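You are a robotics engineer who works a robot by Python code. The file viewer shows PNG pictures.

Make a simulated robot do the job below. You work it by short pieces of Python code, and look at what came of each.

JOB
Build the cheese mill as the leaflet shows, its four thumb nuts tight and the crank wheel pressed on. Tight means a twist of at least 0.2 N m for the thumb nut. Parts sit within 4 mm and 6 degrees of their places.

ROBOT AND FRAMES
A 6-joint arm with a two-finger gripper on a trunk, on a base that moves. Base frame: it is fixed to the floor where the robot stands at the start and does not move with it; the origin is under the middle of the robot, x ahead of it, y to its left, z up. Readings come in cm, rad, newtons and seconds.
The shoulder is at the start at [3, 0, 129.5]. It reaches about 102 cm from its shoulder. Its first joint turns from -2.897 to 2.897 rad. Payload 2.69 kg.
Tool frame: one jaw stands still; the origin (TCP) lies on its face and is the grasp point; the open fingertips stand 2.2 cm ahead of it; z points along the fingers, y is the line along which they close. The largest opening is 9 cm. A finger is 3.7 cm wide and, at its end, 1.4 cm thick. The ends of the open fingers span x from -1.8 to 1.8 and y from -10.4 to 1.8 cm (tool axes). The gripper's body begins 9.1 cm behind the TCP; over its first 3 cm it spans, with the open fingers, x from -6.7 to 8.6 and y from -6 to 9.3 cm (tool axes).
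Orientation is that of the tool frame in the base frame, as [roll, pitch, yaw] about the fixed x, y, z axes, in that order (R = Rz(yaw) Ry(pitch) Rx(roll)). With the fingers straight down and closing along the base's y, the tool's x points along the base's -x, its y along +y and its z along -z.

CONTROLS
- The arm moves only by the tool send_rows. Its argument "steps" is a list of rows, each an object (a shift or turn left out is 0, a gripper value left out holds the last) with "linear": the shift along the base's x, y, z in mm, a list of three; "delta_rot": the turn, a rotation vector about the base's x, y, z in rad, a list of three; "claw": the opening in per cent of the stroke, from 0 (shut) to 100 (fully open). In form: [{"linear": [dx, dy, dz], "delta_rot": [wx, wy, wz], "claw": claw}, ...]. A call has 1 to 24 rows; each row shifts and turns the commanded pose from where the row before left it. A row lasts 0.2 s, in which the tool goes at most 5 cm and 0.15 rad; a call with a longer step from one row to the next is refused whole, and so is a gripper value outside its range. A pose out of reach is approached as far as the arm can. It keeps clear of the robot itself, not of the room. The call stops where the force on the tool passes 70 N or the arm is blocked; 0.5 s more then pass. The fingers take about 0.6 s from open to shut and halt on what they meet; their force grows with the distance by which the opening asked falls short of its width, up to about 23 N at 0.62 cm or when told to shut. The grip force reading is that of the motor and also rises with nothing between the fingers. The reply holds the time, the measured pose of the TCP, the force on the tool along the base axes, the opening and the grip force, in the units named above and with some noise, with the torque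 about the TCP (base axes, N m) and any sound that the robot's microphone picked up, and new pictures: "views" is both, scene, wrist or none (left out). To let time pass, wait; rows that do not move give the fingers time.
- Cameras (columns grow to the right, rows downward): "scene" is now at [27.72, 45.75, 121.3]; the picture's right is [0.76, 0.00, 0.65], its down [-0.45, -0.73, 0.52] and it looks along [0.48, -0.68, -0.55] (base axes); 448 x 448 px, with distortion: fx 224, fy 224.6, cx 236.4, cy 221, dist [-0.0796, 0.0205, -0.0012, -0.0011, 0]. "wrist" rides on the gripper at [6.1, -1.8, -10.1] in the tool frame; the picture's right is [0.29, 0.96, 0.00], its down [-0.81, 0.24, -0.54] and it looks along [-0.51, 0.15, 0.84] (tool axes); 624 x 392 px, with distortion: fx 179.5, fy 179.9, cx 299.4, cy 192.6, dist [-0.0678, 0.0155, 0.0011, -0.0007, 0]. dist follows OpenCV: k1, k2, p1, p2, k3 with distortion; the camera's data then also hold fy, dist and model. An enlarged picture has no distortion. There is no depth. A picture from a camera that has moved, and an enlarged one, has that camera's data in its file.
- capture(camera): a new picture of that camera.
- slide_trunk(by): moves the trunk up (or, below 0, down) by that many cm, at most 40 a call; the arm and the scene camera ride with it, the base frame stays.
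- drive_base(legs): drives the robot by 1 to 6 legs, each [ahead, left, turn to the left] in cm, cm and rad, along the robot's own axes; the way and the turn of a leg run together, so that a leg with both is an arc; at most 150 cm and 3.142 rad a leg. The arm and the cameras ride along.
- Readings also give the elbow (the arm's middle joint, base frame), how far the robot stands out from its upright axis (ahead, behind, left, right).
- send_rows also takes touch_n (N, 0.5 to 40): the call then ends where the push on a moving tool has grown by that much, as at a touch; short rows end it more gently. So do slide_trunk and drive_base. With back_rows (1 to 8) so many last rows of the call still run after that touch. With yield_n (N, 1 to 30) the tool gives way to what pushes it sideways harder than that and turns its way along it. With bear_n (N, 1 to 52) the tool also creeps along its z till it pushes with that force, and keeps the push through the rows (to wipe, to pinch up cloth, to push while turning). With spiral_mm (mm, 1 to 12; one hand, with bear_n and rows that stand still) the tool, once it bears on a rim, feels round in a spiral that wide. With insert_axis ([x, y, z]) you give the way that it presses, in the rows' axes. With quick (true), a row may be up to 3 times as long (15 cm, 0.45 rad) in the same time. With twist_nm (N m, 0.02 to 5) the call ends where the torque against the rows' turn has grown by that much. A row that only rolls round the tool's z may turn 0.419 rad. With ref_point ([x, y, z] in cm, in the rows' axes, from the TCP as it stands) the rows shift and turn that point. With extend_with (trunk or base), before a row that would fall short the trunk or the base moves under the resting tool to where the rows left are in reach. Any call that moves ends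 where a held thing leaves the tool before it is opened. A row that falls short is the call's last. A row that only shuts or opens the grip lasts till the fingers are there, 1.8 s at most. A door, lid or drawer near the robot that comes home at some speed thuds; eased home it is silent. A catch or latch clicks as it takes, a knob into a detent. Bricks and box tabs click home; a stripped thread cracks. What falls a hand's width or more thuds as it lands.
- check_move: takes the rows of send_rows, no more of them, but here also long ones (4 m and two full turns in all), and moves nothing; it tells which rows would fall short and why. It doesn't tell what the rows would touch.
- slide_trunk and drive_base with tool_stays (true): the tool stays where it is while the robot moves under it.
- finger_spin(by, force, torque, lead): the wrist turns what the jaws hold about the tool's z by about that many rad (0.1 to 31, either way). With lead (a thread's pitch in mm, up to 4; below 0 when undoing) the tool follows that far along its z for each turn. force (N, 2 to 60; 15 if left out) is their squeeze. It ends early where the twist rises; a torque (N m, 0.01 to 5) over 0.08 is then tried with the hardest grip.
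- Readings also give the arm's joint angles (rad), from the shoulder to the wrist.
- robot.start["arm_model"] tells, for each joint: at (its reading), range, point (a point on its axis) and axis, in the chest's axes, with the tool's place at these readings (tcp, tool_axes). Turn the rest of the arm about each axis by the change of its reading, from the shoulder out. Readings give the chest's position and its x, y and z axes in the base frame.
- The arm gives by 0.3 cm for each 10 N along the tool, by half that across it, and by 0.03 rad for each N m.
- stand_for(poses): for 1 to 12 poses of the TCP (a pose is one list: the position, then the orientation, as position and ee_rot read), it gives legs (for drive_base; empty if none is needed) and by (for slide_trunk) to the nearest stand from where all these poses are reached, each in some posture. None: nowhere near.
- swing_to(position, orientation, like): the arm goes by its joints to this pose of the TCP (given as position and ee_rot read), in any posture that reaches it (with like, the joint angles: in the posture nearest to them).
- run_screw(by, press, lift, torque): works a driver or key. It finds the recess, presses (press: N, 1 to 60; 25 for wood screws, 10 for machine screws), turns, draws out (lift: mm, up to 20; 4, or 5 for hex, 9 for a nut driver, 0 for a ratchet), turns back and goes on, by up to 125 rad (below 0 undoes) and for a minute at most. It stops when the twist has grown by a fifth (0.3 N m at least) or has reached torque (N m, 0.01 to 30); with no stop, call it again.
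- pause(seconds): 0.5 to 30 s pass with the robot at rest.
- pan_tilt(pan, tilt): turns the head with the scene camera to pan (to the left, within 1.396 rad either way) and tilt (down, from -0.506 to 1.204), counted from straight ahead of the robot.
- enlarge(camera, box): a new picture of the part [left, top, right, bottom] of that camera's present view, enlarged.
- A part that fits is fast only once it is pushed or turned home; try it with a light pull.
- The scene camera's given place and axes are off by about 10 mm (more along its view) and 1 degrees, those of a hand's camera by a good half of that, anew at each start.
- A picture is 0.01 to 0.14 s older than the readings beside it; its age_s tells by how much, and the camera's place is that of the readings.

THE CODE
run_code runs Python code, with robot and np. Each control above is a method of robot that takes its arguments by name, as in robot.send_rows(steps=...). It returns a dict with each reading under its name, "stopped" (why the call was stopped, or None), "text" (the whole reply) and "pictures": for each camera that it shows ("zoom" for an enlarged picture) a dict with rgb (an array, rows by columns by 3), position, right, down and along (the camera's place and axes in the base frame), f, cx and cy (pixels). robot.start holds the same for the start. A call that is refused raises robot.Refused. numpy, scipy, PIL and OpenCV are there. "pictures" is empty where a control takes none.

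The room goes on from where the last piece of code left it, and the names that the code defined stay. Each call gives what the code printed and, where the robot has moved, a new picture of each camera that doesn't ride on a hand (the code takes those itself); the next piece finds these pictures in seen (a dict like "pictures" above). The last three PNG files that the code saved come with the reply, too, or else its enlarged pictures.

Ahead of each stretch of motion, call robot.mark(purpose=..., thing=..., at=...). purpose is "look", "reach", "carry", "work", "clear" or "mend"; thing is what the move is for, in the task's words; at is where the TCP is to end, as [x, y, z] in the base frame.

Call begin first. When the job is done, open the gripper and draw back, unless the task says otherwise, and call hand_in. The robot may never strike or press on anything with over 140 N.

Request:
begin()

```text
The code runs in /workdir/runs/start0.
time: 0.0
position: [21.56, 42.11, 112.21]
ee_rot: [-3.14, 0.0, 3.142]
force: [-0.3, 0.5, -1.0]
ft_torque: [0.0, -0.02, 0.0]
grip_width: 8.99
finger_force: 0.0
joint angles: [-1.155, 0.442, 0.0, 2.087, 0.0, 0.611, 1.155]
elbow: [11.57, 19.34, 164.52]
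trunk travel left (down, up): [-36.4, 17.6]
robot x, y, heading: [0.16, 0.08, -0.002]
stands out: [30.6, 27.0, 53.1, 27.0]
chest position: [0.06, 0.39, 129.49]
chest axes: [[1.0, 0.0, -0.0014], [0.0, 1.0, -0.0021], [0.0014, 0.0021, 1.0]]
head pan, tilt: [-0.712, 0.75]
at 0 s; pictures: scene
```

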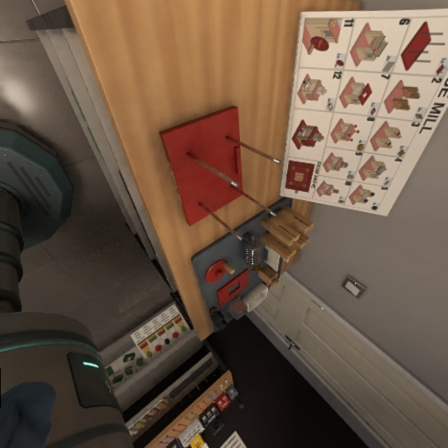

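```python
import json
def show(d,ind=0):
    for k,v in d.items():
        if k=='pictures':
            for c,p in v.items():
                print(c,{kk:vv for kk,vv in p.items() if kk!='rgb'})
        else: print(k,':',v)
show(robot.start)
print([m for m in dir(robot) if not m.startswith('_')])
r=robot.enlarge(camera='scene',box=[270,0,448,220])
show(r)
```

```text
stopped : None
text : time: 0.0
position: [21.56, 42.11, 112.21]
ee_rot: [-3.14, 0.0, 3.142]
force: [-0.3, 0.5, -1.0]
ft_torque: [0.0, -0.02, 0.0]
grip_width: 8.99
finger_force: 0.0
joint angles: [-1.155, 0.442, 0.0, 2.087, 0.0, 0.611, 1.155]
elbow: [11.57, 19.34, 164.52]
trunk travel left (down, up): [-36.4, 17.6]
robot x, y, heading: [0.16, 0.08, -0.002]
stands out: [30.6, 27.0, 53.1, 27.0]
chest position: [0.06, 0.39, 129.49]
chest axes: [[1.0, 0.0, -0.0014], [0.0, 1.0, -0.0021], [0.0014, 0.0021, 1.0]]
head pan, tilt: [-0.712, 0.75]
time : 0.0
position : [21.56, 42.11, 112.21]
ee_rot : [-3.14, 0.0, 3.142]
force : [-0.3, 0.5, -1.0]
ft_torque : [0.0, -0.02, 0.0]
grip_width : 8.99
finger_force : 0.0
joint angles : [-1.155, 0.442, 0.0, 2.087, 0.0, 0.611, 1.155]
elbow : [11.57, 19.34, 164.52]
trunk travel left (down, up) : [-36.4, 17.6]
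robot x, y, heading : [0.16, 0.08, -0.002]
stands out : [30.6, 27.0, 53.1, 27.0]
chest position : [0.06, 0.39, 129.49]
chest axes : [[1.0, 0.0, -0.0014], [0.0, 1.0, -0.0021], [0.0014, 0.0021, 1.0]]
head pan, tilt : [-0.712, 0.75]
scene {'position': array([ 27.72,  45.75, 121.3 ]), 'right': array([0.7575, 0.0008, 0.6528]), 'down': array([-0.4455, -0.7302,  0.5179]), 'along': array([ 0.4771, -0.6832, -0.5528]), 'f': 224.0, 'cx': 236.4, 'cy': 221.0, 'fy': 224.6, 'dist': array([-0.0796,  0.0205, -0.0012, -0.0011,  0.    ]), 'model': 'radial', 'age_s': 0.03}
wrist {'position': array([ 15.5 ,  40.32, 122.2 ]), 'right': array([-0.2886,  0.9575, -0.0015]), 'down': array([0.8093, 0.2448, 0.534 ]), 'along': array([ 0.5116,  0.1529, -0.8456]), 'f': 179.5, 'cx': 299.4, 'cy': 192.6, 'fy': 179.9, 'dist': array([-0.0678,  0.0155,  0.0011, -0.0007,  0.    ]), 'model': 'radial', 'age_s': 0.041}
arm_model : {'at': [-1.15593, 0.44227, 0.0, 2.08689, 0.00017, 0.61139, 1.15593], 'range': [[-2.86234, 2.86234], [-1.46608, 2.05949], [0.0, 0.0], [0.03491, 2.56563], [-2.86234, 2.86234], [-2.00713, 2.00713], [-3.00197, 3.00197]], 'point': [[2.85, -0.24, -17.24], [2.82, -0.28, 0.07], [4.91, 4.46, 11.08], [11.21, 18.8, 35.09], [15.3, 28.08, 27.58], [21.23, 41.52, 6.79], [21.24, 41.54, -0.21]], 'axis': [[0.0014, 0.0021, -1.0], [-0.9152, 0.403, -0.0004], [0.0, 0.0, 0.0], [-0.9152, 0.403, -0.0004], [0.2328, 0.5278, -0.8168], [-0.9152, 0.4031, -0.0003], [0.0017, 0.0031, -1.0]], 'slides': [False, False, False, False, False, False, False], 'tcp': [21.27, 41.6, -17.01], 'tool_axes': [[-1.0, 0.0, -0.0017], [0.0, 1.0, 0.0031], [0.0017, 0.0031, -1.0]]}
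['Refused', 'start']
stopped : None
text : 1.89 times; it has an f, cx and cy of its own
1.89 times; it has an f, cx and cy of its own : 
zoom {'position': array([ 27.72,  45.75, 121.3 ]), 'right': array([0.7575, 0.0008, 0.6528]), 'down': array([-0.4455, -0.7302,  0.5179]), 'along': array([ 0.4771, -0.6832, -0.5528]), 'f': 423.2, 'cx': -24.7, 'cy': 449.3, 'age_s': 0.03}
at 0 s; pictures: 002_zoom.png
```

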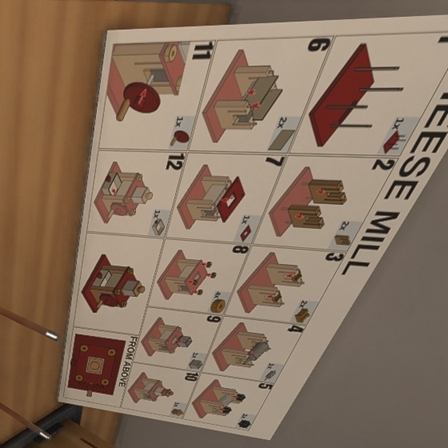

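```python
import cv2, os
from PIL import Image
print(os.getcwd())
def save(img,name):
    Image.fromarray(np.ascontiguousarray(img).astype(np.uint8)).save(name)
def zoom(box,cam='scene'):
    return robot.enlarge(camera=cam,box=[int(b) for b in box])['pictures']['zoom']
def up(img,s=2):
    return cv2.resize(img,None,fx=s,fy=s,interpolation=cv2.INTER_CUBIC)
w=robot.capture(camera='wrist')['pictures']['wrist']
save(up(w['rgb']),'w0.png')
z=zoom([170,190,320,340]); save(up(np.rot90(z['rgb'])),'tray.png')
z=zoom([150,95,300,245]); save(up(np.rot90(z['rgb'])),'base.png')
```

```text
/workdir/runs/start0
at 0 s; pictures: w0.png, tray.png, base.png
```

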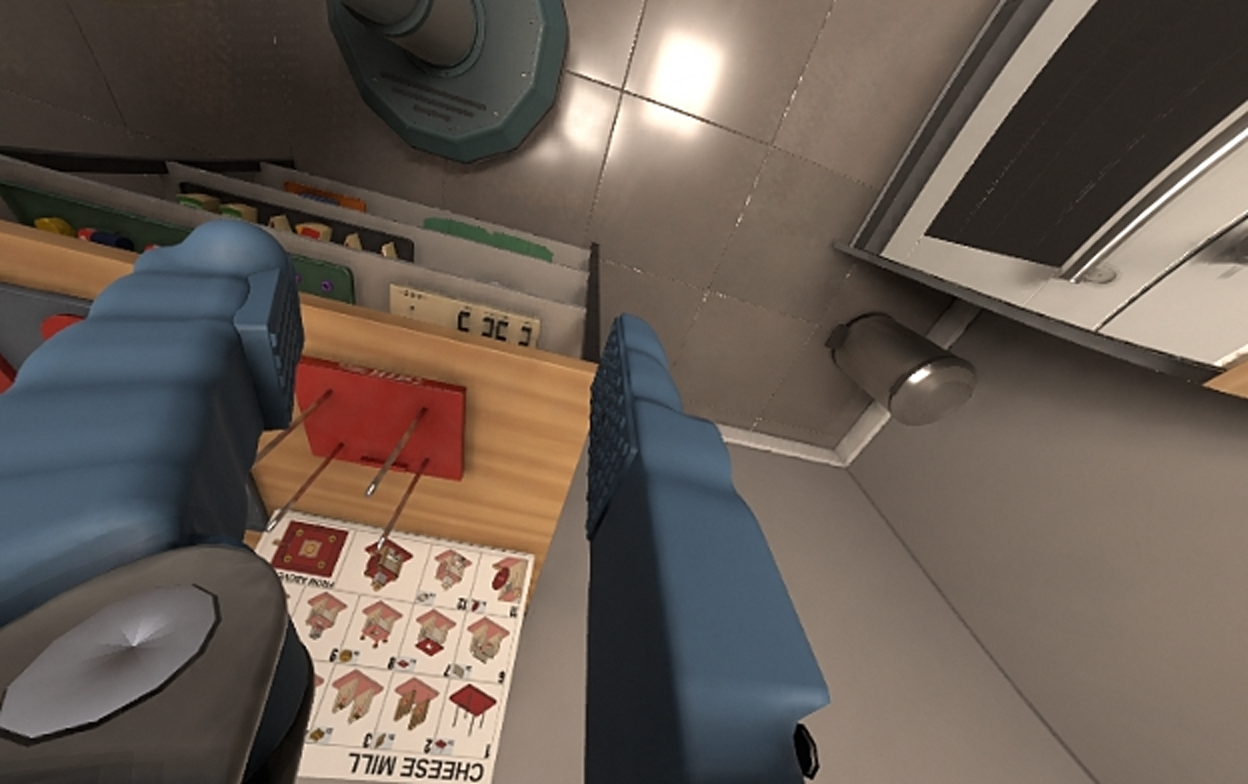

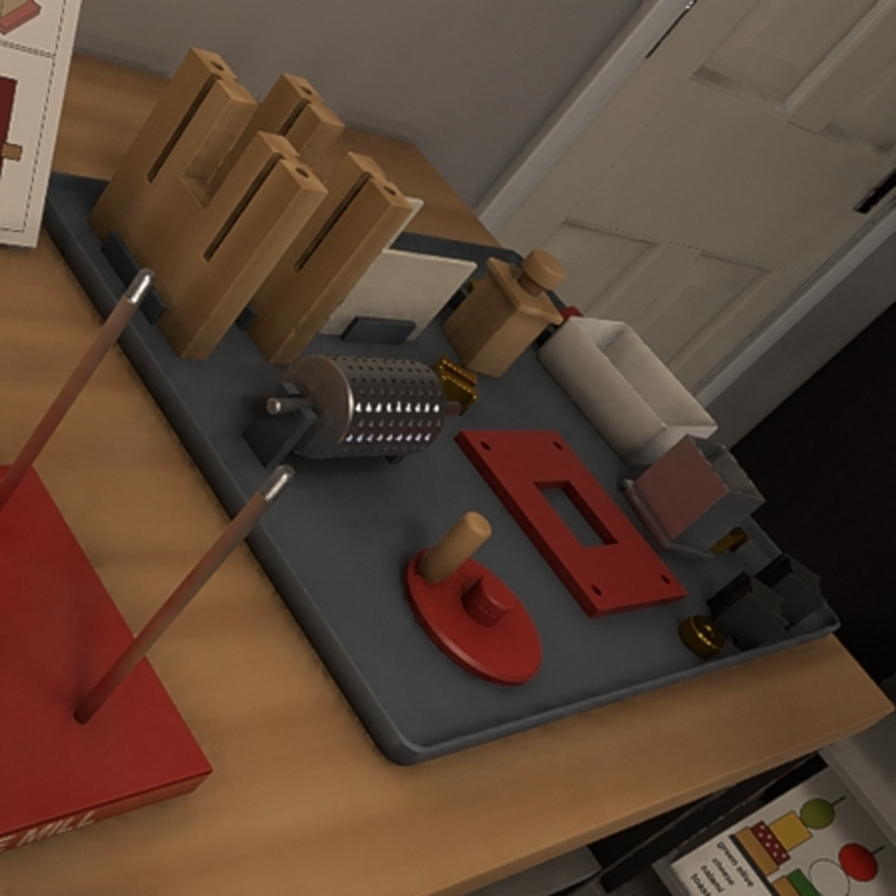

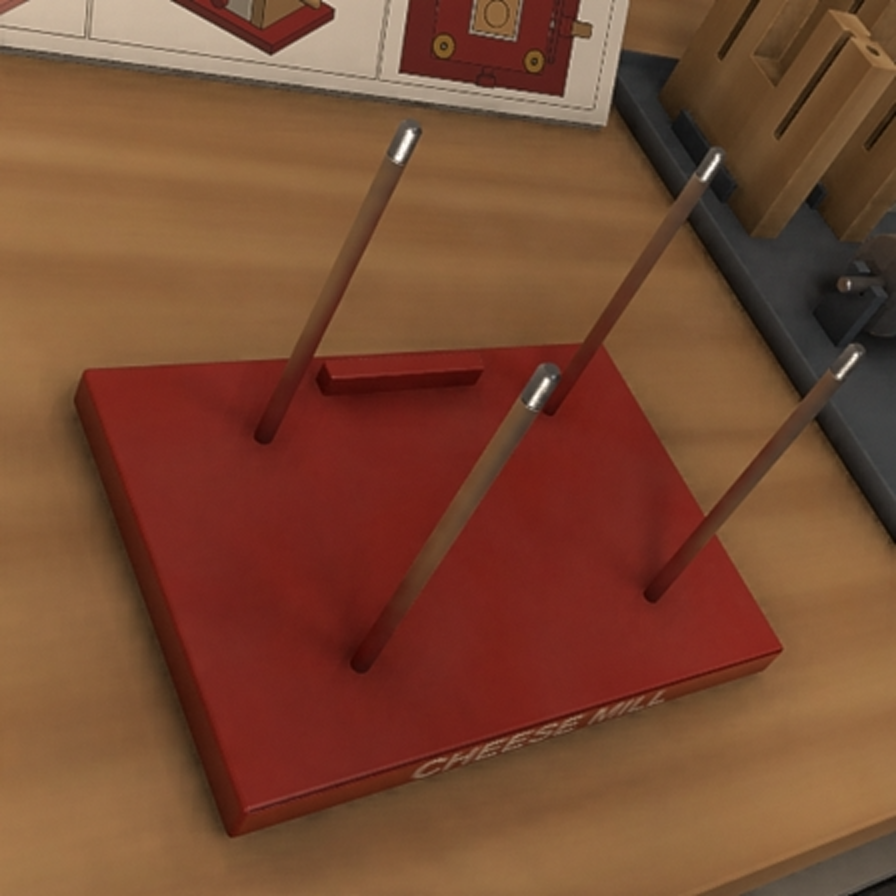

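```python
def Rcam(p): return np.stack([p['right'],p['down'],p['along']],1)
def ortho(R):
    u,s,vt=np.linalg.svd(R); return u@vt
def proj(p,X):
    X=np.asarray(X,float)
    c=(X-p['position'])@ortho(Rcam(p))
    x=c[...,0]/c[...,2]; y=c[...,1]/c[...,2]
    if 'dist' in p and p.get('dist') is not None:
        k1,k2,p1,p2,k3=p['dist']; r2=x*x+y*y
        f=1+k1*r2+k2*r2*r2+k3*r2**3
        x,y=x*f+2*p1*x*y+p2*(r2+2*x*x), y*f+p1*(r2+2*y*y)+2*p2*x*y
    return np.stack([p['f']*x+p['cx'],p.get('fy',p['f'])*y+p['cy']],-1)
def ray(p,uv):
    uv=np.asarray(uv,float)
    x=(uv[...,0]-p['cx'])/p['f']; y=(uv[...,1]-p['cy'])/p.get('fy',p['f'])
    if 'dist' in p and p.get('dist') is not None:
        k1,k2,p1,p2,k3=p['dist']; x0,y0=x.copy(),y.copy()
        for i in range(30):
            r2=x*x+y*y; f=1+k1*r2+k2*r2*r2+k3*r2**3
            x=(x0-(2*p1*x*y+p2*(r2+2*x*x)))/f; y=(y0-(p1*(r2+2*y*y)+2*p2*x*y))/f
    d=np.stack([x,y,np.ones_like(x)],-1)@ortho(Rcam(p)).T
    return d/np.linalg.norm(d,axis=-1,keepdims=True)
def onz(p,uv,z):
    d=ray(p,uv); t=(z-p['position'][2])/d[...,2]
    return p['position']+d*t[...,None]
def tiles(box,cam='scene',size=74,ov=8):
    l,t,r,b=box; W,H=(448,448) if cam=='scene' else (624,392)
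    out=[]
    sx=size if cam=='scene' else int(size*624/448); sy=size if cam=='scene' else int(size*392/448)
    nx=max(1,int(np.ceil((r-l-ov)/(sx-ov)))); ny=max(1,int(np.ceil((b-t-ov)/(sy-ov))))
    for i in range(nx):
        for j in range(ny):
            x0=min(max(0,l+i*(sx-ov)),W-sx); y0=min(max(0,t+j*(sy-ov)),H-sy)
            out.append(zoom([x0,y0,x0+sx,y0+sy],cam))
    return out
def sample(ts,X):
    # X: HxWx3 world points
    acc=np.zeros(X.shape[:2]+(3,),np.float32); wt=np.zeros(X.shape[:2],np.float32)
    for p in ts:
        uv=proj(p,X).astype(np.float32); h,w=p['rgb'].shape[:2]
        front=((X-p['position'])@p['along'])>0
        m=np.clip(np.minimum(np.minimum(uv[...,0],w-1-uv[...,0]),np.minimum(uv[...,1],h-1-uv[...,1])),0,30)*front
        if m.max()<=0: continue
        im=cv2.remap(p['rgb'],uv[...,0],uv[...,1],cv2.INTER_CUBIC)
        acc+=im*m[...,None]; wt+=m
    return (acc/np.maximum(wt,1e-6)[...,None]).clip(0,255).astype(np.uint8)
def virt(ts,target,fov_deg,W=1000,H=800,upv=(0,0,1)):
    pos=ts[0]['position']; a=np.asarray(target,float)-pos; a/=np.linalg.norm(a)
    r=np.cross(a,upv); r/=np.linalg.norm(r); d=np.cross(a,r)
    f=W/2/np.tan(np.radians(fov_deg)/2)
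    p=dict(position=pos.copy(),right=r,down=d,along=a,f=f,cx=W/2,cy=H/2)
    u,v=np.meshgrid(np.arange(W),np.arange(H))
    X=pos+ray(p,np.stack([u,v],-1))*50
    p['rgb']=sample(ts,X)
    return p
T0=tiles([140,0,448,340])
print(len(T0),T0[0]['f'],T0[0]['rgb'].shape)
S0=robot.capture(camera='scene')['pictures']['scene']
c=np.array([[301,12],[448,8],[388,214],[281,195]],float)
tgt=S0['position']+ray(S0,[350,115])*50
v=virt(T0,tgt,70,1200,1000)
save(v['rgb'],'leaf.png')
```

```text
30 1189.6 (448, 448, 3)
at 0 s; pictures: leaf.png
```

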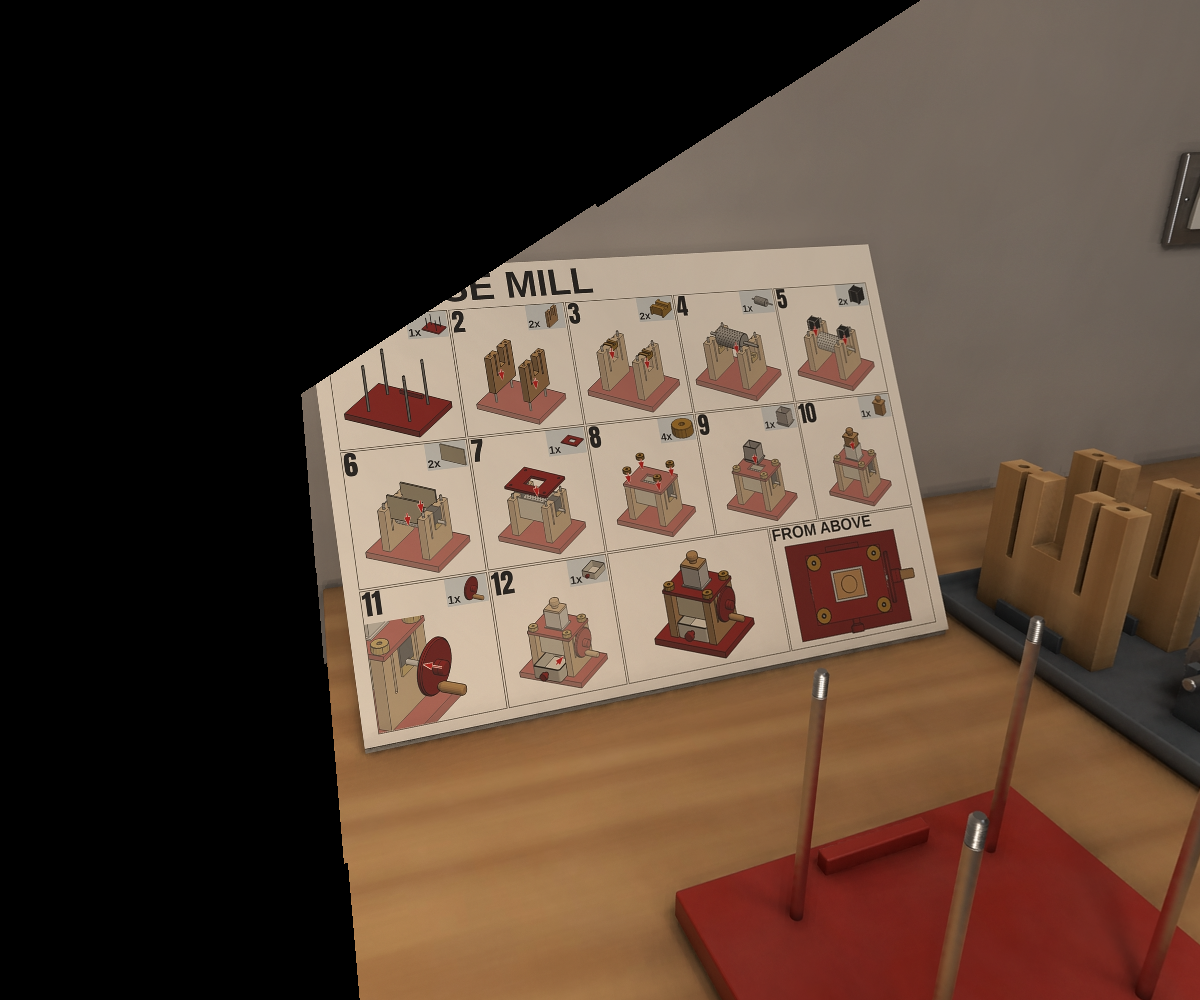

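```python
# leaflet plane via homography
src=np.array([[341,451],[902,393],[935,623],[372,740]],np.float32)
dst=np.array([[0,1],[5,1],[5,3],[0,3]],np.float32)
Hm=cv2.getPerspectiveTransform(dst,src)
def leafview(x0,y0,x1,y1,s):
    u,vv=np.meshgrid(np.linspace(x0,x1,int((x1-x0)*s)),np.linspace(y0,y1,int((y1-y0)*s*1.05)))
    q=np.stack([u,vv,np.ones_like(u)],-1)@Hm.T; q=q[...,:2]/q[...,2:]
    X=v['position']+ray(v,q)*50
    return sample(T0,X)
save(leafview(0.9,-0.05,5.05,1.05,380),'l1.png')
save(leafview(-0.05,0.95,5.05,2.05,320),'l2.png')
save(leafview(-0.05,1.95,5.05,3.05,320),'l3.png')
```

```text
at 0 s; pictures: l1.png, l2.png, l3.png
```

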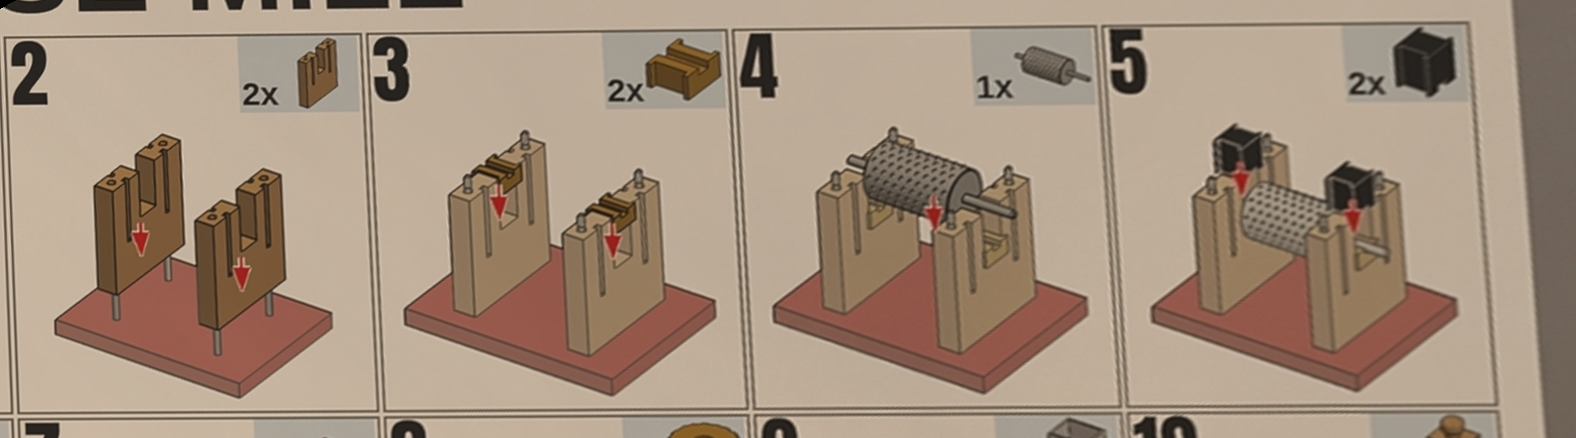

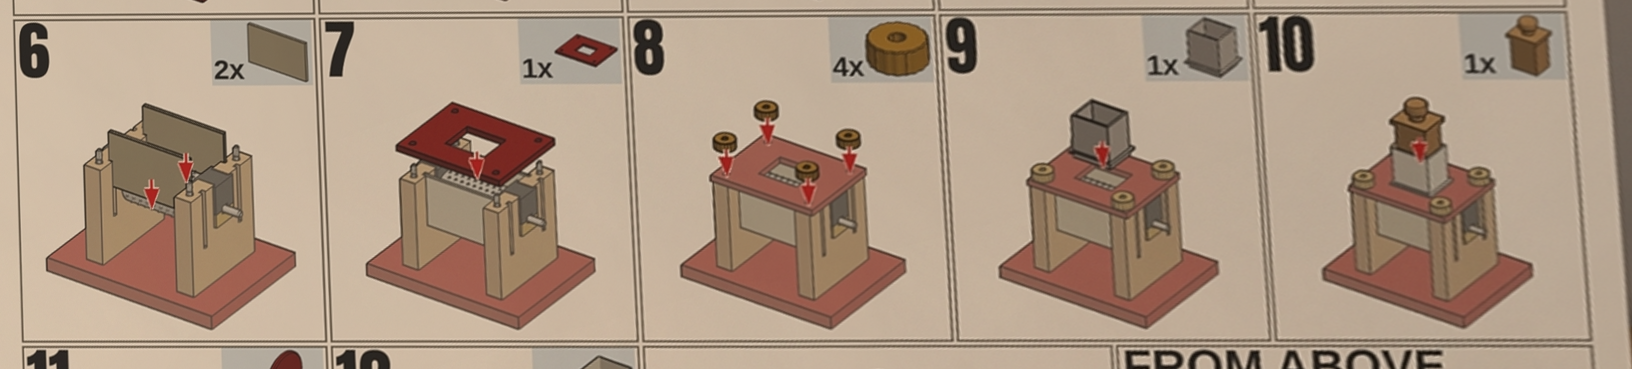

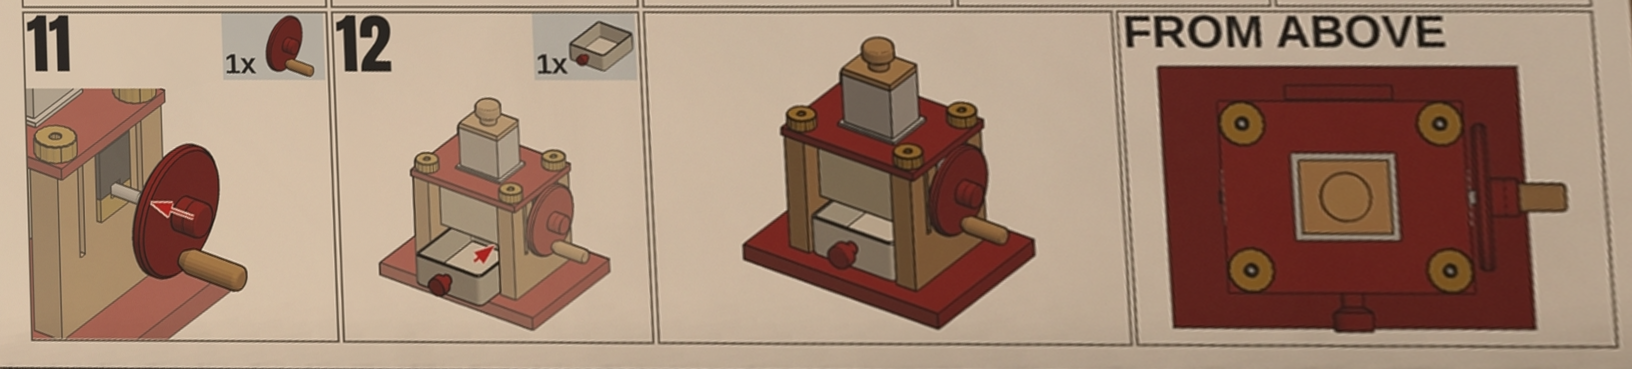

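```python
tgt=S0['position']+ray(S0,[250,265])*50
vt=virt(T0,tgt,44,1400,1000); save(vt['rgb'],'tray.png')
tgt=S0['position']+ray(S0,[225,175])*50
vb=virt(T0,tgt,44,1200,1000); save(vb['rgb'],'base.png')
W0=robot.capture(camera='wrist')['pictures']['wrist']
zw=zoom([120,160,290,290],'wrist'); print(zw['rgb'].shape,zw['f']); save(up(zw['rgb']),'wz.png')
```

```text
(388, 624, 3) 504.8
at 0 s; pictures: tray.png, base.png, wz.png
```

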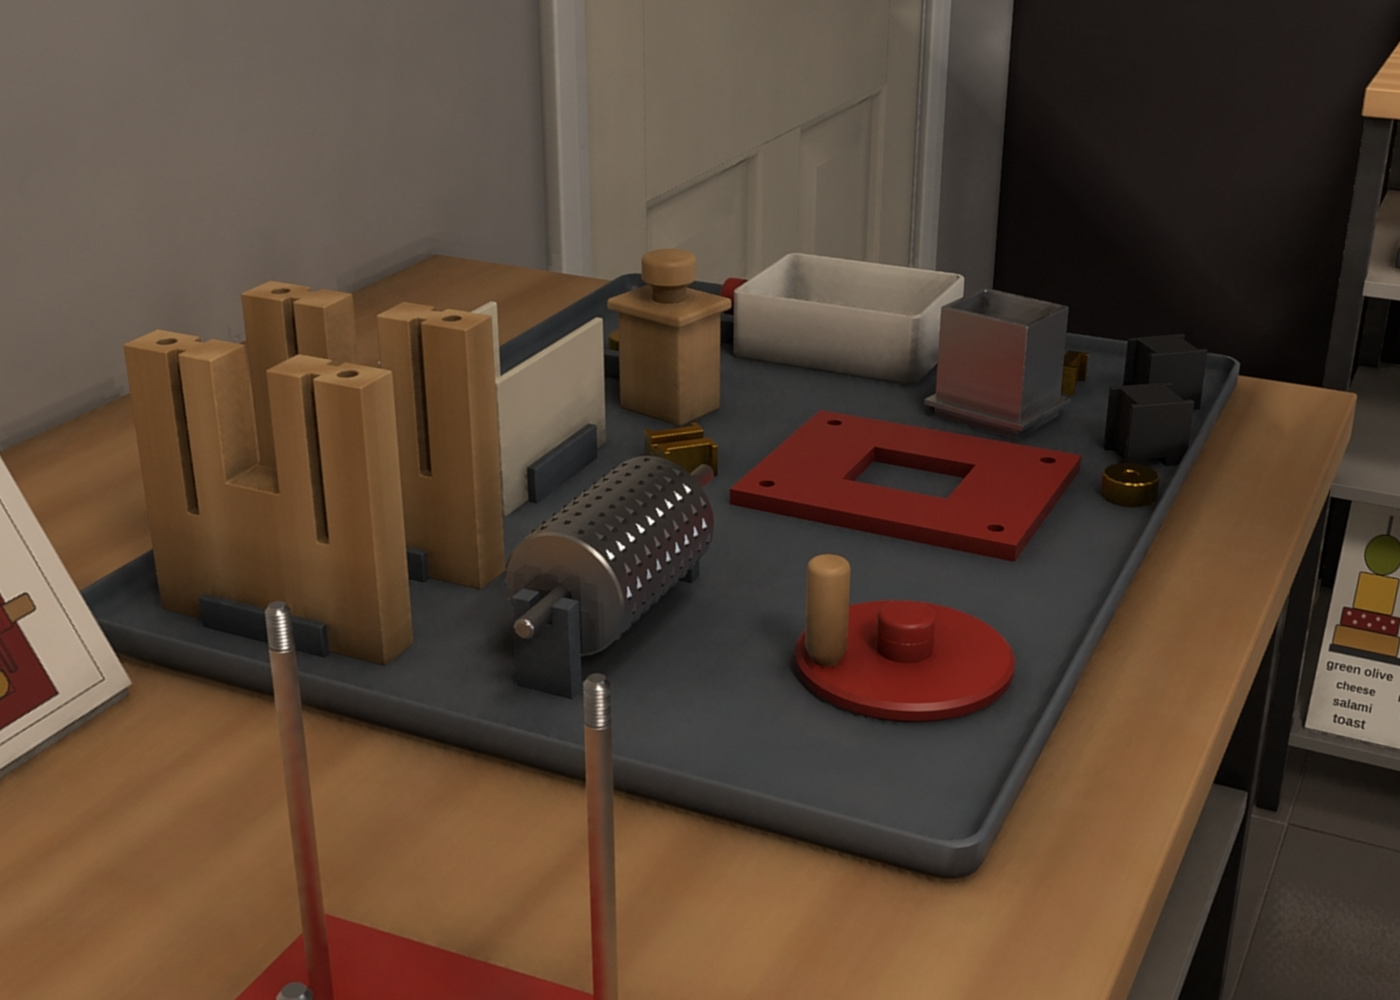

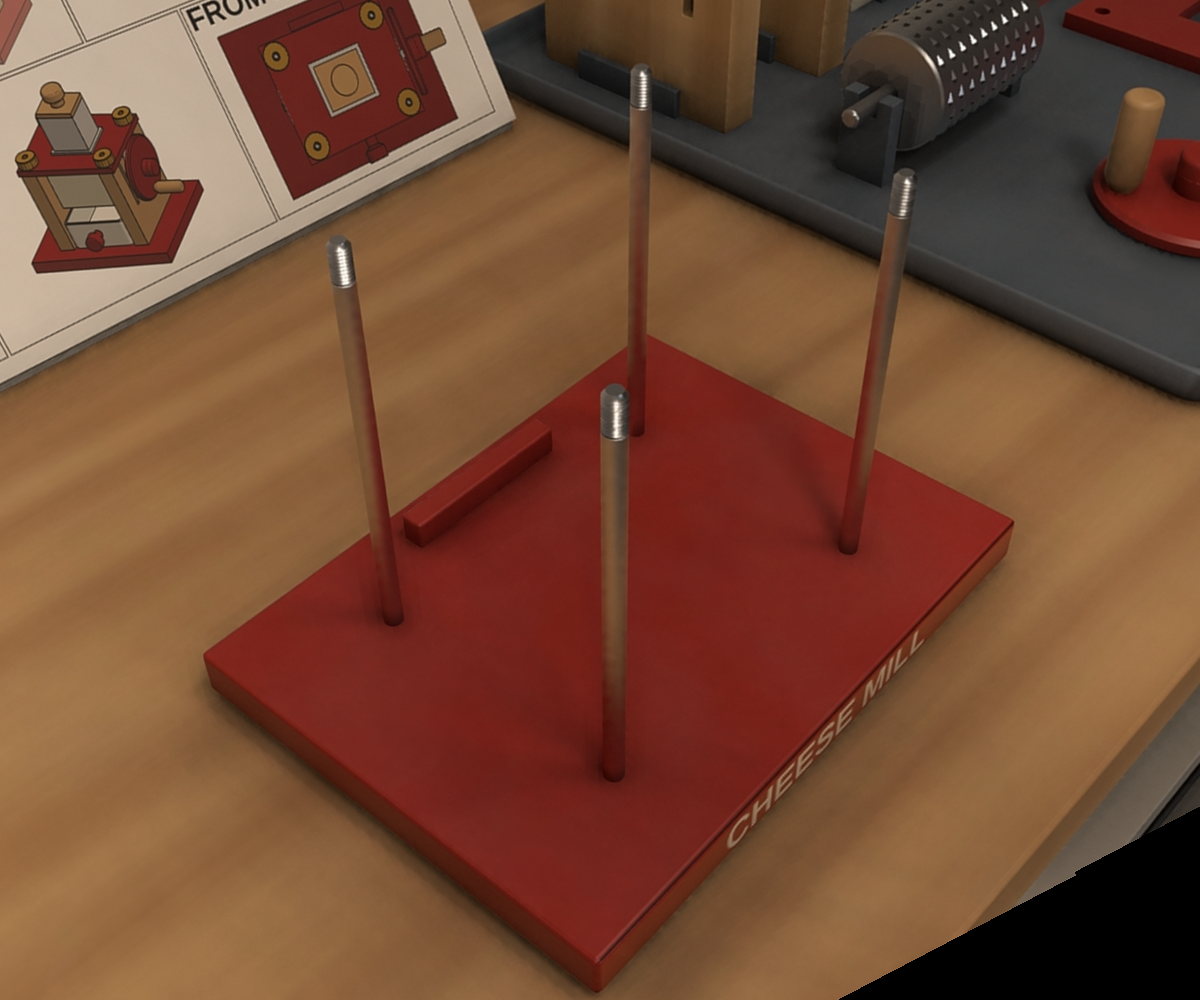

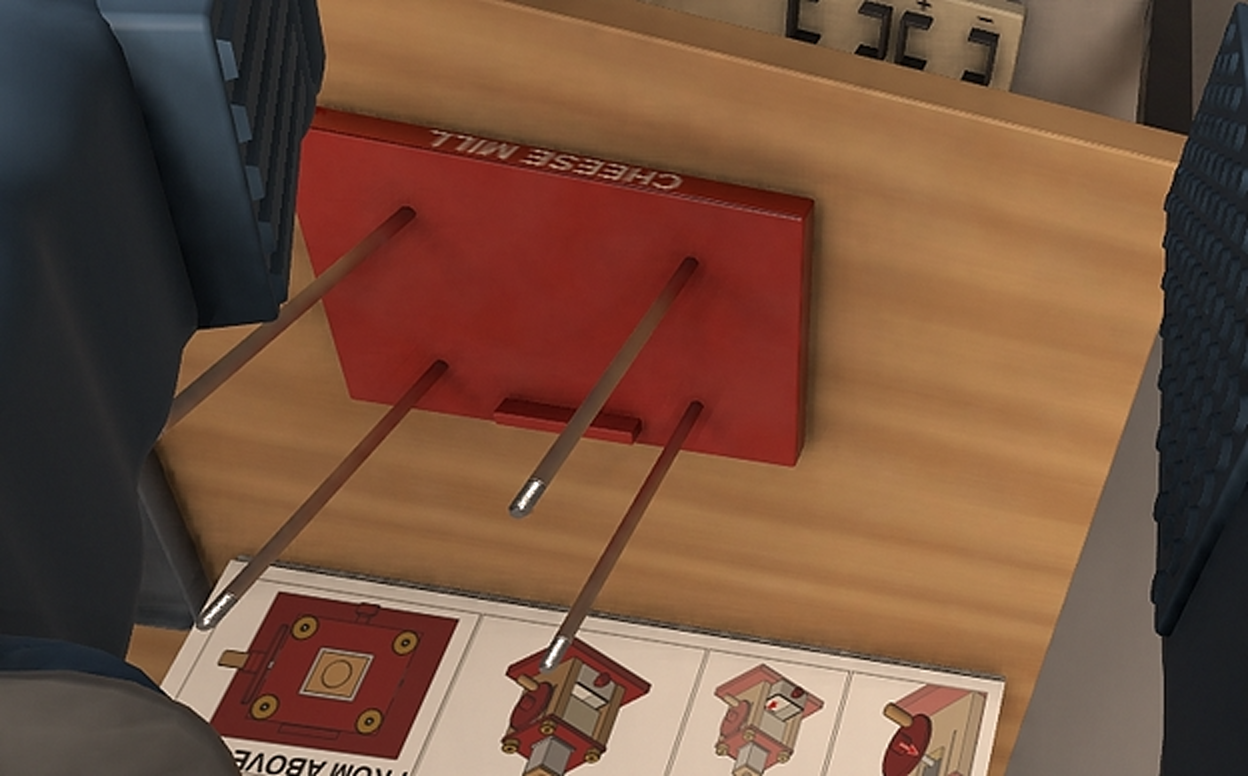

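```python
np.set_printoptions(precision=3,suppress=True,linewidth=160)
def tri(obs):
    A=np.zeros((3,3)); b=np.zeros(3); L=[]
    for p,uv in obs:
        d=ray(p,uv); M=np.eye(3)-np.outer(d,d); A+=M; b+=M@p['position']; L.append((M,p['position']))
    X=np.linalg.solve(A,b)
    return X,[round(float(np.linalg.norm(M@(X-o))),2) for M,o in L]
def half(uv,s=2): return (np.array(uv,float)+0.5)/s-0.5
for n,a,b in [('FLb',(613,773),(690,262)),('BLb',(393,619),(696,406)),('BRb',(636,430),(440,365)),('FRb',(848,548),(408,212)),('FLt',(615,390),(520,510)),('BLt',(339,241),(550,665)),('BRt',(640,68),(205,624)),('cFL',(598,962),(810,219)),('cBL',(204,656),(795,465)),('cBR',(648,334),(352,398))]:
    print(n,*tri([(vb,a),(zw,half(b))]))
```

```text
FLb [45.116 27.681 88.18 ] [0.15, 0.15]
BLb [54.621 27.825 87.188] [0.09, 0.09]
BRb [54.837 16.711 87.881] [0.12, 0.12]
FRb [45.52  16.879 88.753] [0.07, 0.07]
FLt [ 45.283  27.641 101.163] [0.11, 0.11]
BLt [ 55.002  27.723 100.434] [0.23, 0.23]
BRt [ 54.859  16.835 101.198] [0.36, 0.36]
cFL [41.071 32.347 88.799] [0.09, 0.09]
cBL [58.303 32.498 86.319] [0.13, 0.13]
cBR [58.156 12.618 88.026] [0.24, 0.24]
at 0 s; pictures: none, as the robot has not moved
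```

```python
for zz in [87.0]:
  for n,uv in dict(trayFL=(970,875),trayFR=(1238,375),trayBR=(630,290),wall1_a=(161,610),wall1_b=(385,663),wall1_c=(412,645),wall2_b=(481,588),wall2_c=(504,573),wheel=(905,665),plate1=(1016,559),plate2=(730,503),plate3=(1081,463),nut=(1130,495),cap1=(1150,450),cap2=(1165,398),hopper=(998,415),drawer=(850,355),pusher=(670,408),brg=(682,470),drumstand=(545,690),panel=(560,480),tableedge1=(1140,1000),tableedge2=(1355,400)).items():
    print(n,onz(vt,uv,zz))
def topview(ts,x0,x1,y0,y1,z,s=20):
    # picture up = +x, left=+y
    xs=np.arange(x1,x0,-1/s); ys=np.arange(y1,y0,-1/s)
    Y,X=np.meshgrid(ys,xs)
    return sample(ts,np.stack([X,Y,np.full_like(X,z)],-1))
save(topview(T0,30,90,-45,40,87,15),'top.png')
```

```text
trayFL [41.892 -0.231 87.   ]
trayFR [ 44.589 -54.139  87.   ]
trayBR [ 84.775 -52.336  87.   ]
wall1_a [79.087 -2.054 87.   ]
wall1_b [67.714 -2.78  87.   ]
wall1_c [67.661 -4.528 87.   ]
wall2_b [ 68.12  -10.212  87.   ]
wall2_c [ 68.059 -11.938  87.   ]
wheel [ 49.019 -12.445  87.   ]
plate1 [ 48.195 -24.042  87.   ]
plate2 [ 62.601 -23.597  87.   ]
plate3 [ 48.866 -36.615  87.   ]
nut [ 45.529 -33.7    87.   ]
cap1 [ 46.168 -40.055  87.   ]
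cap2 [ 47.422 -48.262  87.   ]
hopper [ 54.927 -41.258  87.   ]
drawer [ 66.207 -46.826  87.   ]
pusher [ 71.511 -33.757  87.   ]
brg [ 66.663 -26.179  87.   ]
drumstand [60.81  -3.961 87.   ]
panel [ 71.494 -22.159  87.   ]
tableedge1 [35.326  3.292 87.   ]
tableedge2 [ 37.828 -52.951  87.   ]
at 0 s; pictures: top.png
```

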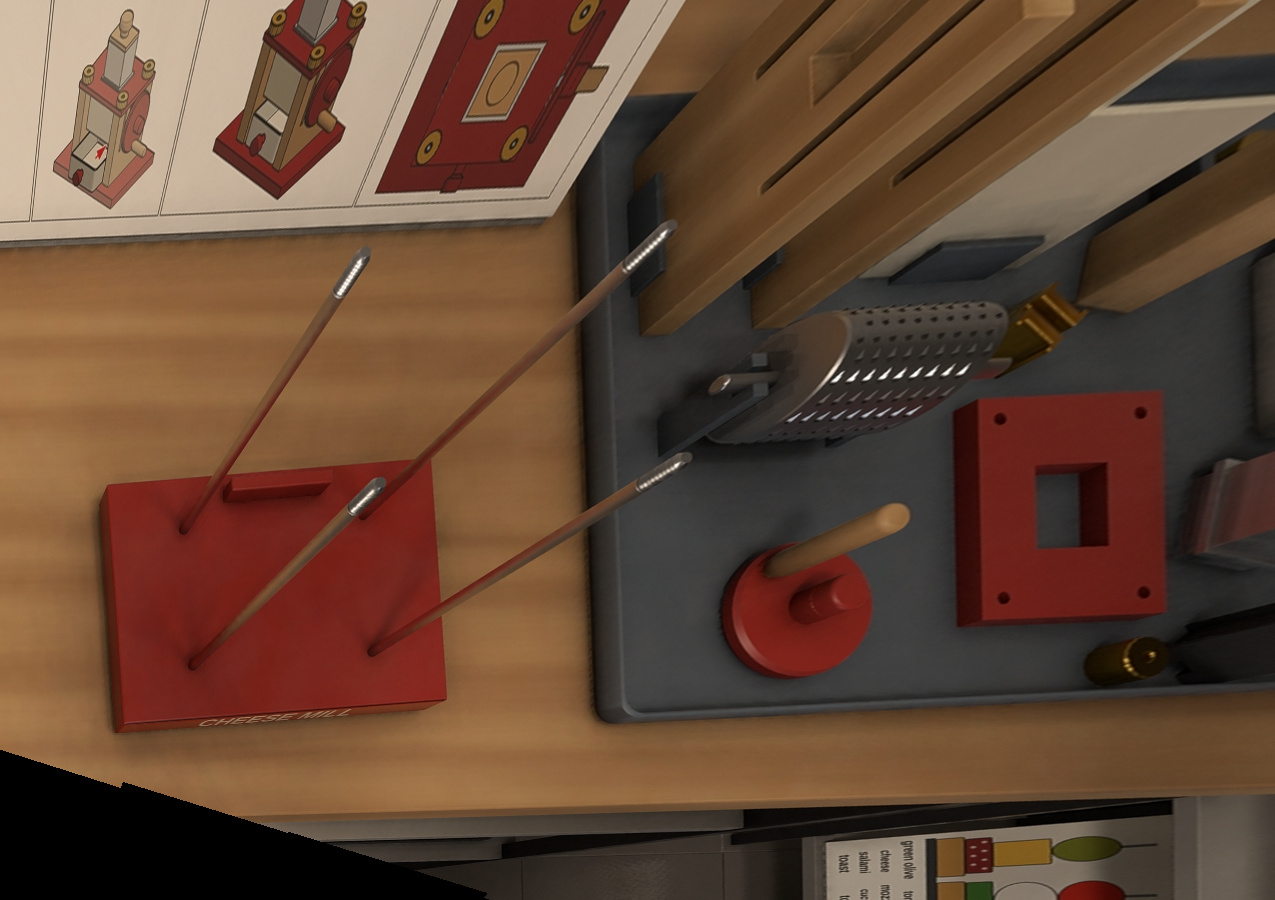

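```python
from scipy.spatial.transform import Rotation as Rot
RD=np.diag([-1.,1.,-1.])
def Rz(a): return Rot.from_rotvec([0,0,a]).as_matrix()
def rpy(R): return Rot.from_matrix(R).as_euler('xyz').tolist()
def pose(p,R): return [float(x) for x in p]+rpy(R)
for P in [[(74,-3,97),(50,22,100),(66,-47,90)],[(74,-3,97),(50,22,100),(66,-47,90),(79,-38,89)],[(74,-3,97),(50,22,100),(50,28,120),(66,-47,90),(82,-48,89)]]:
    r=robot.stand_for(poses=[pose(p,RD) for p in P]); print(r['text'])
am=robot.start['arm_model']; pts=np.array(am['point'])
print(np.linalg.norm(pts[3]-pts[1]),np.linalg.norm(pts[5]-pts[3]),np.linalg.norm(np.array(am['tcp'])-pts[5]))
tgt=S0['position']+ray(vt,[760,370])*50
v2=virt(T0,tgt,24,1400,800); save(v2['rgb'],'tray2.png')
```

```text
legs: [[7.5, -15.0, 0.0]]
by: -10.0
legs: [[7.5, -15.0, 0.0]]
by: -10.0
legs: [[7.5, -30.0, 0.0]]
by: -10.0
40.75339126992992 37.64955245417932 23.80016806663348
at 0 s; pictures: scene, tray2.png
```

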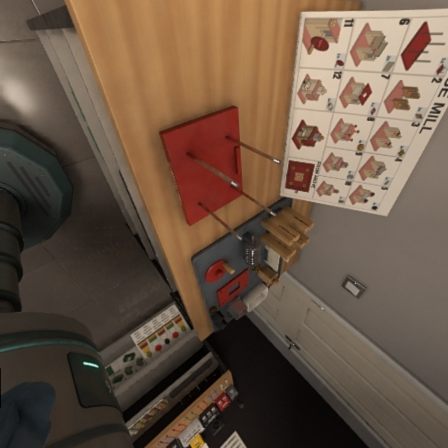

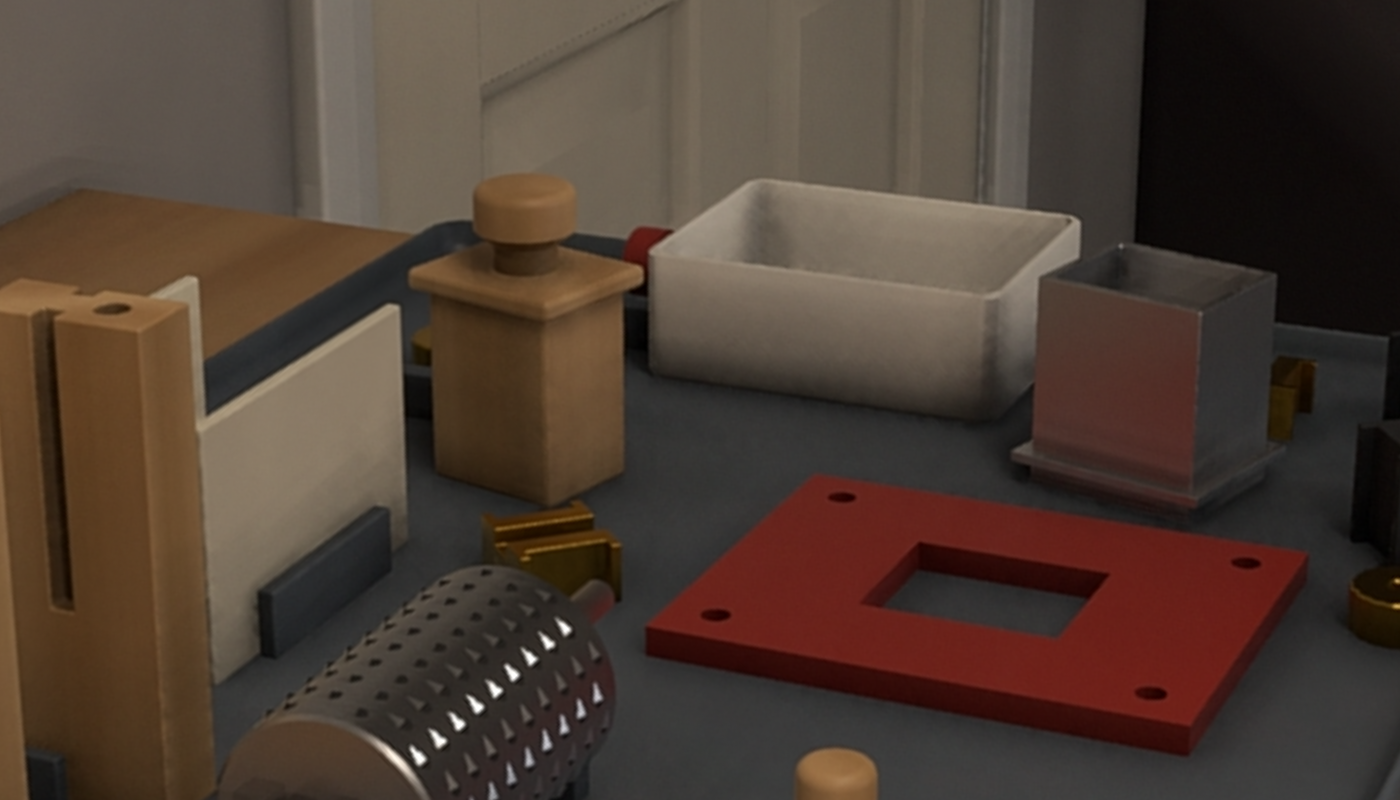

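```python
print(onz(W0,half((596,245)),0), onz(W0,half((465,160)),12), onz(W0,half((590,375)),86.5))
print(onz(S0,(28,14),0),onz(S0,(28,28),0))
Tw=tiles([0,20,330,230],'wrist',size=110)
save(topview(Tw,-10,70,-70,70,0,8),'floor_w.png')
Tall=tiles([0,0,230,448],'scene',size=150)
save(topview(Tall,-10,70,-70,70,0,8),'floor_s.png')
```

```text
[37.943 45.784  0.   ] [24.456  5.477 12.   ] [36.016 45.327 86.5  ]
[39.047 48.561  0.   ] [37.119 45.097  0.   ]
at 0 s; pictures: floor_w.png, floor_s.png
```

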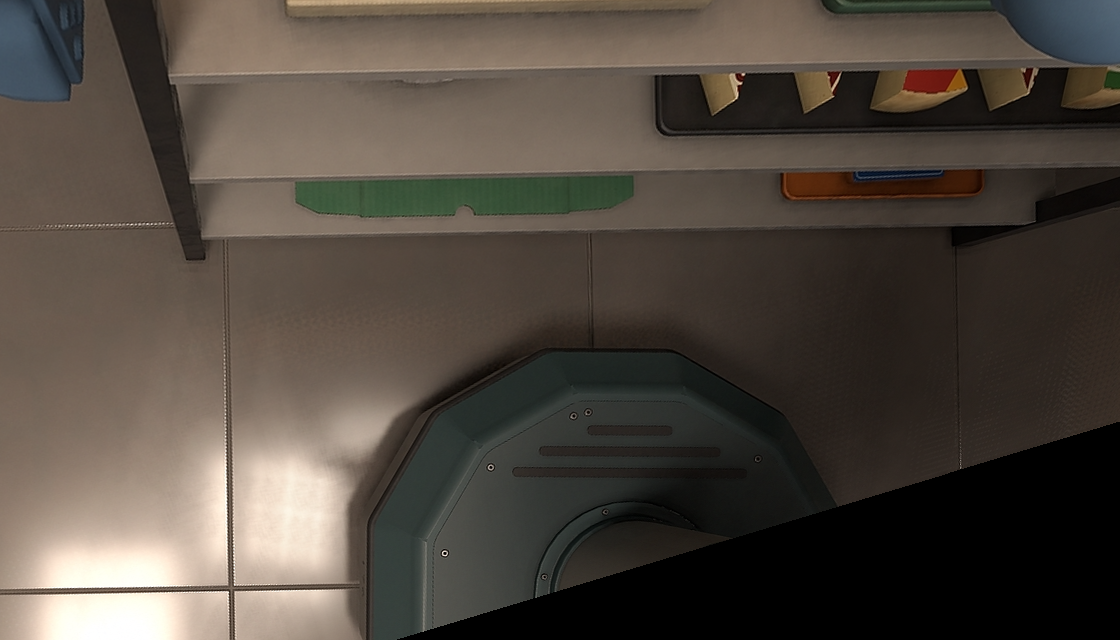

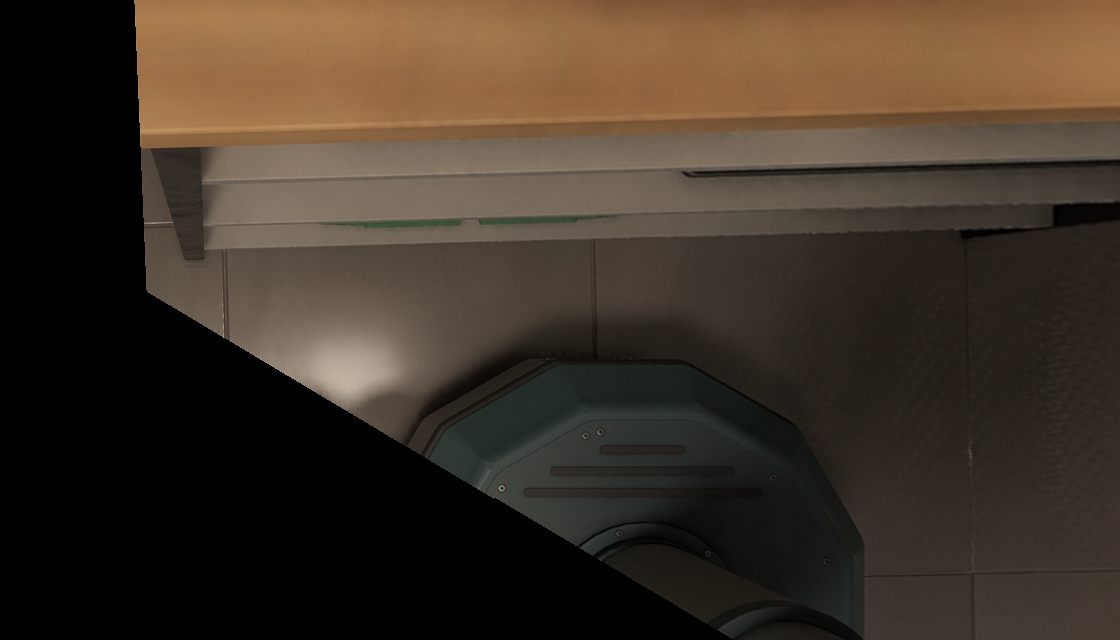

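```python
import pickle,time
ST={'r':robot.start}
def getR(r): return Rot.from_euler('xyz',r['ee_rot']).as_matrix()
def upd(r):
    if 'position' in r: ST['r']=r
    return r
def brief(r):
    R=getR(r); dv=Rot.from_matrix(R@RD.T).as_rotvec()
    print('t',r.get('time'),'p',r['position'],'rv',np.round(dv,3),'F',r['force'],'T',r['ft_torque'],'w',r['grip_width'],'gf',r['finger_force'],'stop',r['stopped'])
    known=('time','position','ee_rot','force:','ft_torque','grip_width','finger_force','joint angles','elbow','trunk travel','robot x','stands out','chest','head pan')
    for l in r['text'].split('\n'):
        if not l.startswith(known): print('   >>',l)
VIEWS={}
def keep(name,cam,ts):
    VIEWS[name]=dict(cam=cam,ts=ts,r={k:v for k,v in ST['r'].items() if k!='pictures'})
    return ts
keep('s0','scene',T0+Tall)
Tw0=keep('w0','wrist',tiles([110,150,300,392],'wrist',size=75))
print(len(Tw0),Tw0[0]['f'],Tw0[0]['rgb'].shape)
robot.mark(purpose='reach',thing='side wall (a stand that reaches the tray and the mill)',at=[28.6,27.1,112.2])
r=upd(robot.drive_base(legs=[[7,-15,0]])); print(r['text'])
```

```text
10 973.5 (388, 624, 3)
time: 1.9
position: [28.61, 26.98, 112.01]
ee_rot: [-3.14, 0.0, 3.142]
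force: [-0.3, -0.3, 0.0]
ft_torque: [0.0, -0.02, 0.0]
grip_width: 8.99
finger_force: 0.0
joint angles: [-1.155, 0.443, 0.0, 2.086, 0.002, 0.613, 1.154]
elbow: [18.36, 3.77, 164.49]
trunk travel left (down, up): [-36.4, 17.6]
robot x, y, heading: [7.05, -15.14, -0.003]
stands out: [30.7, 27.0, 53.0, 27.0]
chest position: [7.14, -14.87, 129.48]
chest axes: [[1.0, 0.0001, -0.0015], [-0.0001, 1.0, -0.0018], [0.0015, 0.0018, 1.0]]
head pan, tilt: [-0.712, 0.75]
at 2 s; pictures: scene, 067_zoom.png, 068_zoom.png, 069_zoom.png
```

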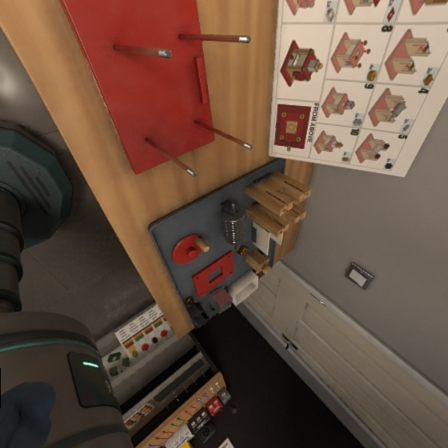

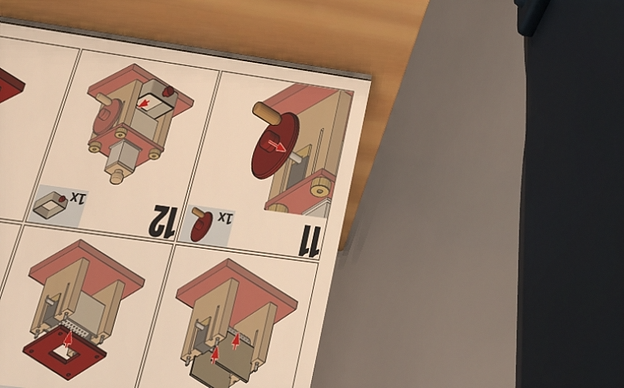

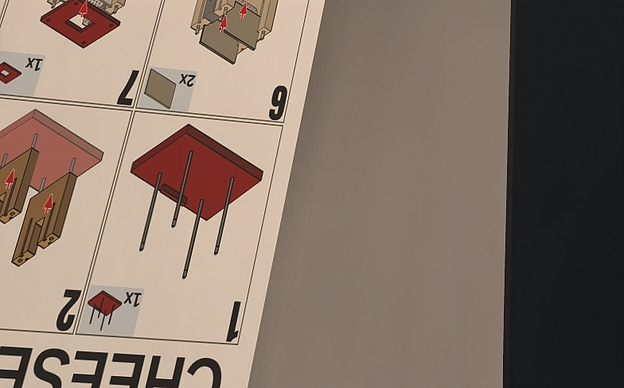

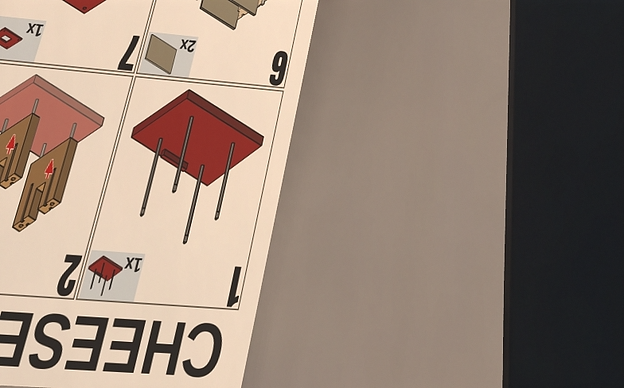

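```python
for i in range(4):
    r=robot.capture(camera='wrist'); p=r['pictures']['wrist']; print(p['position'],p['along'],p['right'],r['text'][:80])
for i in range(3):
    p=robot.capture(camera='scene')['pictures']['scene']; print(p['position'],p['along'],p['right'])
T1=keep('s1','scene',tiles([60,0,420,340]))
print(np.array([t['position'] for t in T1]).std(0))
S1=p
vt1=virt(T1,(62,-25,90),44,1400,1000); save(vt1['rgb'],'tray.png')
vb1=virt(T1,(50,22,94),60,1200,1100); save(vb1['rgb'],'base.png')
W1=robot.capture(camera='wrist')['pictures']['wrist']; save(up(W1['rgb']),'w.png')
```

```text
[ 22.49  25.09 122.14] [ 0.511  0.152 -0.846] [-0.288  0.958 -0.001] taken
[ 22.49  25.09 122.14] [ 0.511  0.152 -0.846] [-0.288  0.958 -0.001] taken
[ 22.49  25.09 122.14] [ 0.511  0.152 -0.846] [-0.288  0.958 -0.001] taken
[ 22.49  25.09 122.14] [ 0.511  0.152 -0.846] [-0.288  0.958 -0.001] taken
[ 34.7   30.57 121.27] [ 0.476 -0.683 -0.553] [0.758 0.001 0.652]
[ 34.7   30.57 121.27] [ 0.476 -0.683 -0.553] [0.758 0.001 0.652]
[ 34.7   30.57 121.27] [ 0.476 -0.683 -0.553] [0.758 0.001 0.652]
[0. 0. 0.]
at 2 s; pictures: tray.png, base.png, w.png
```

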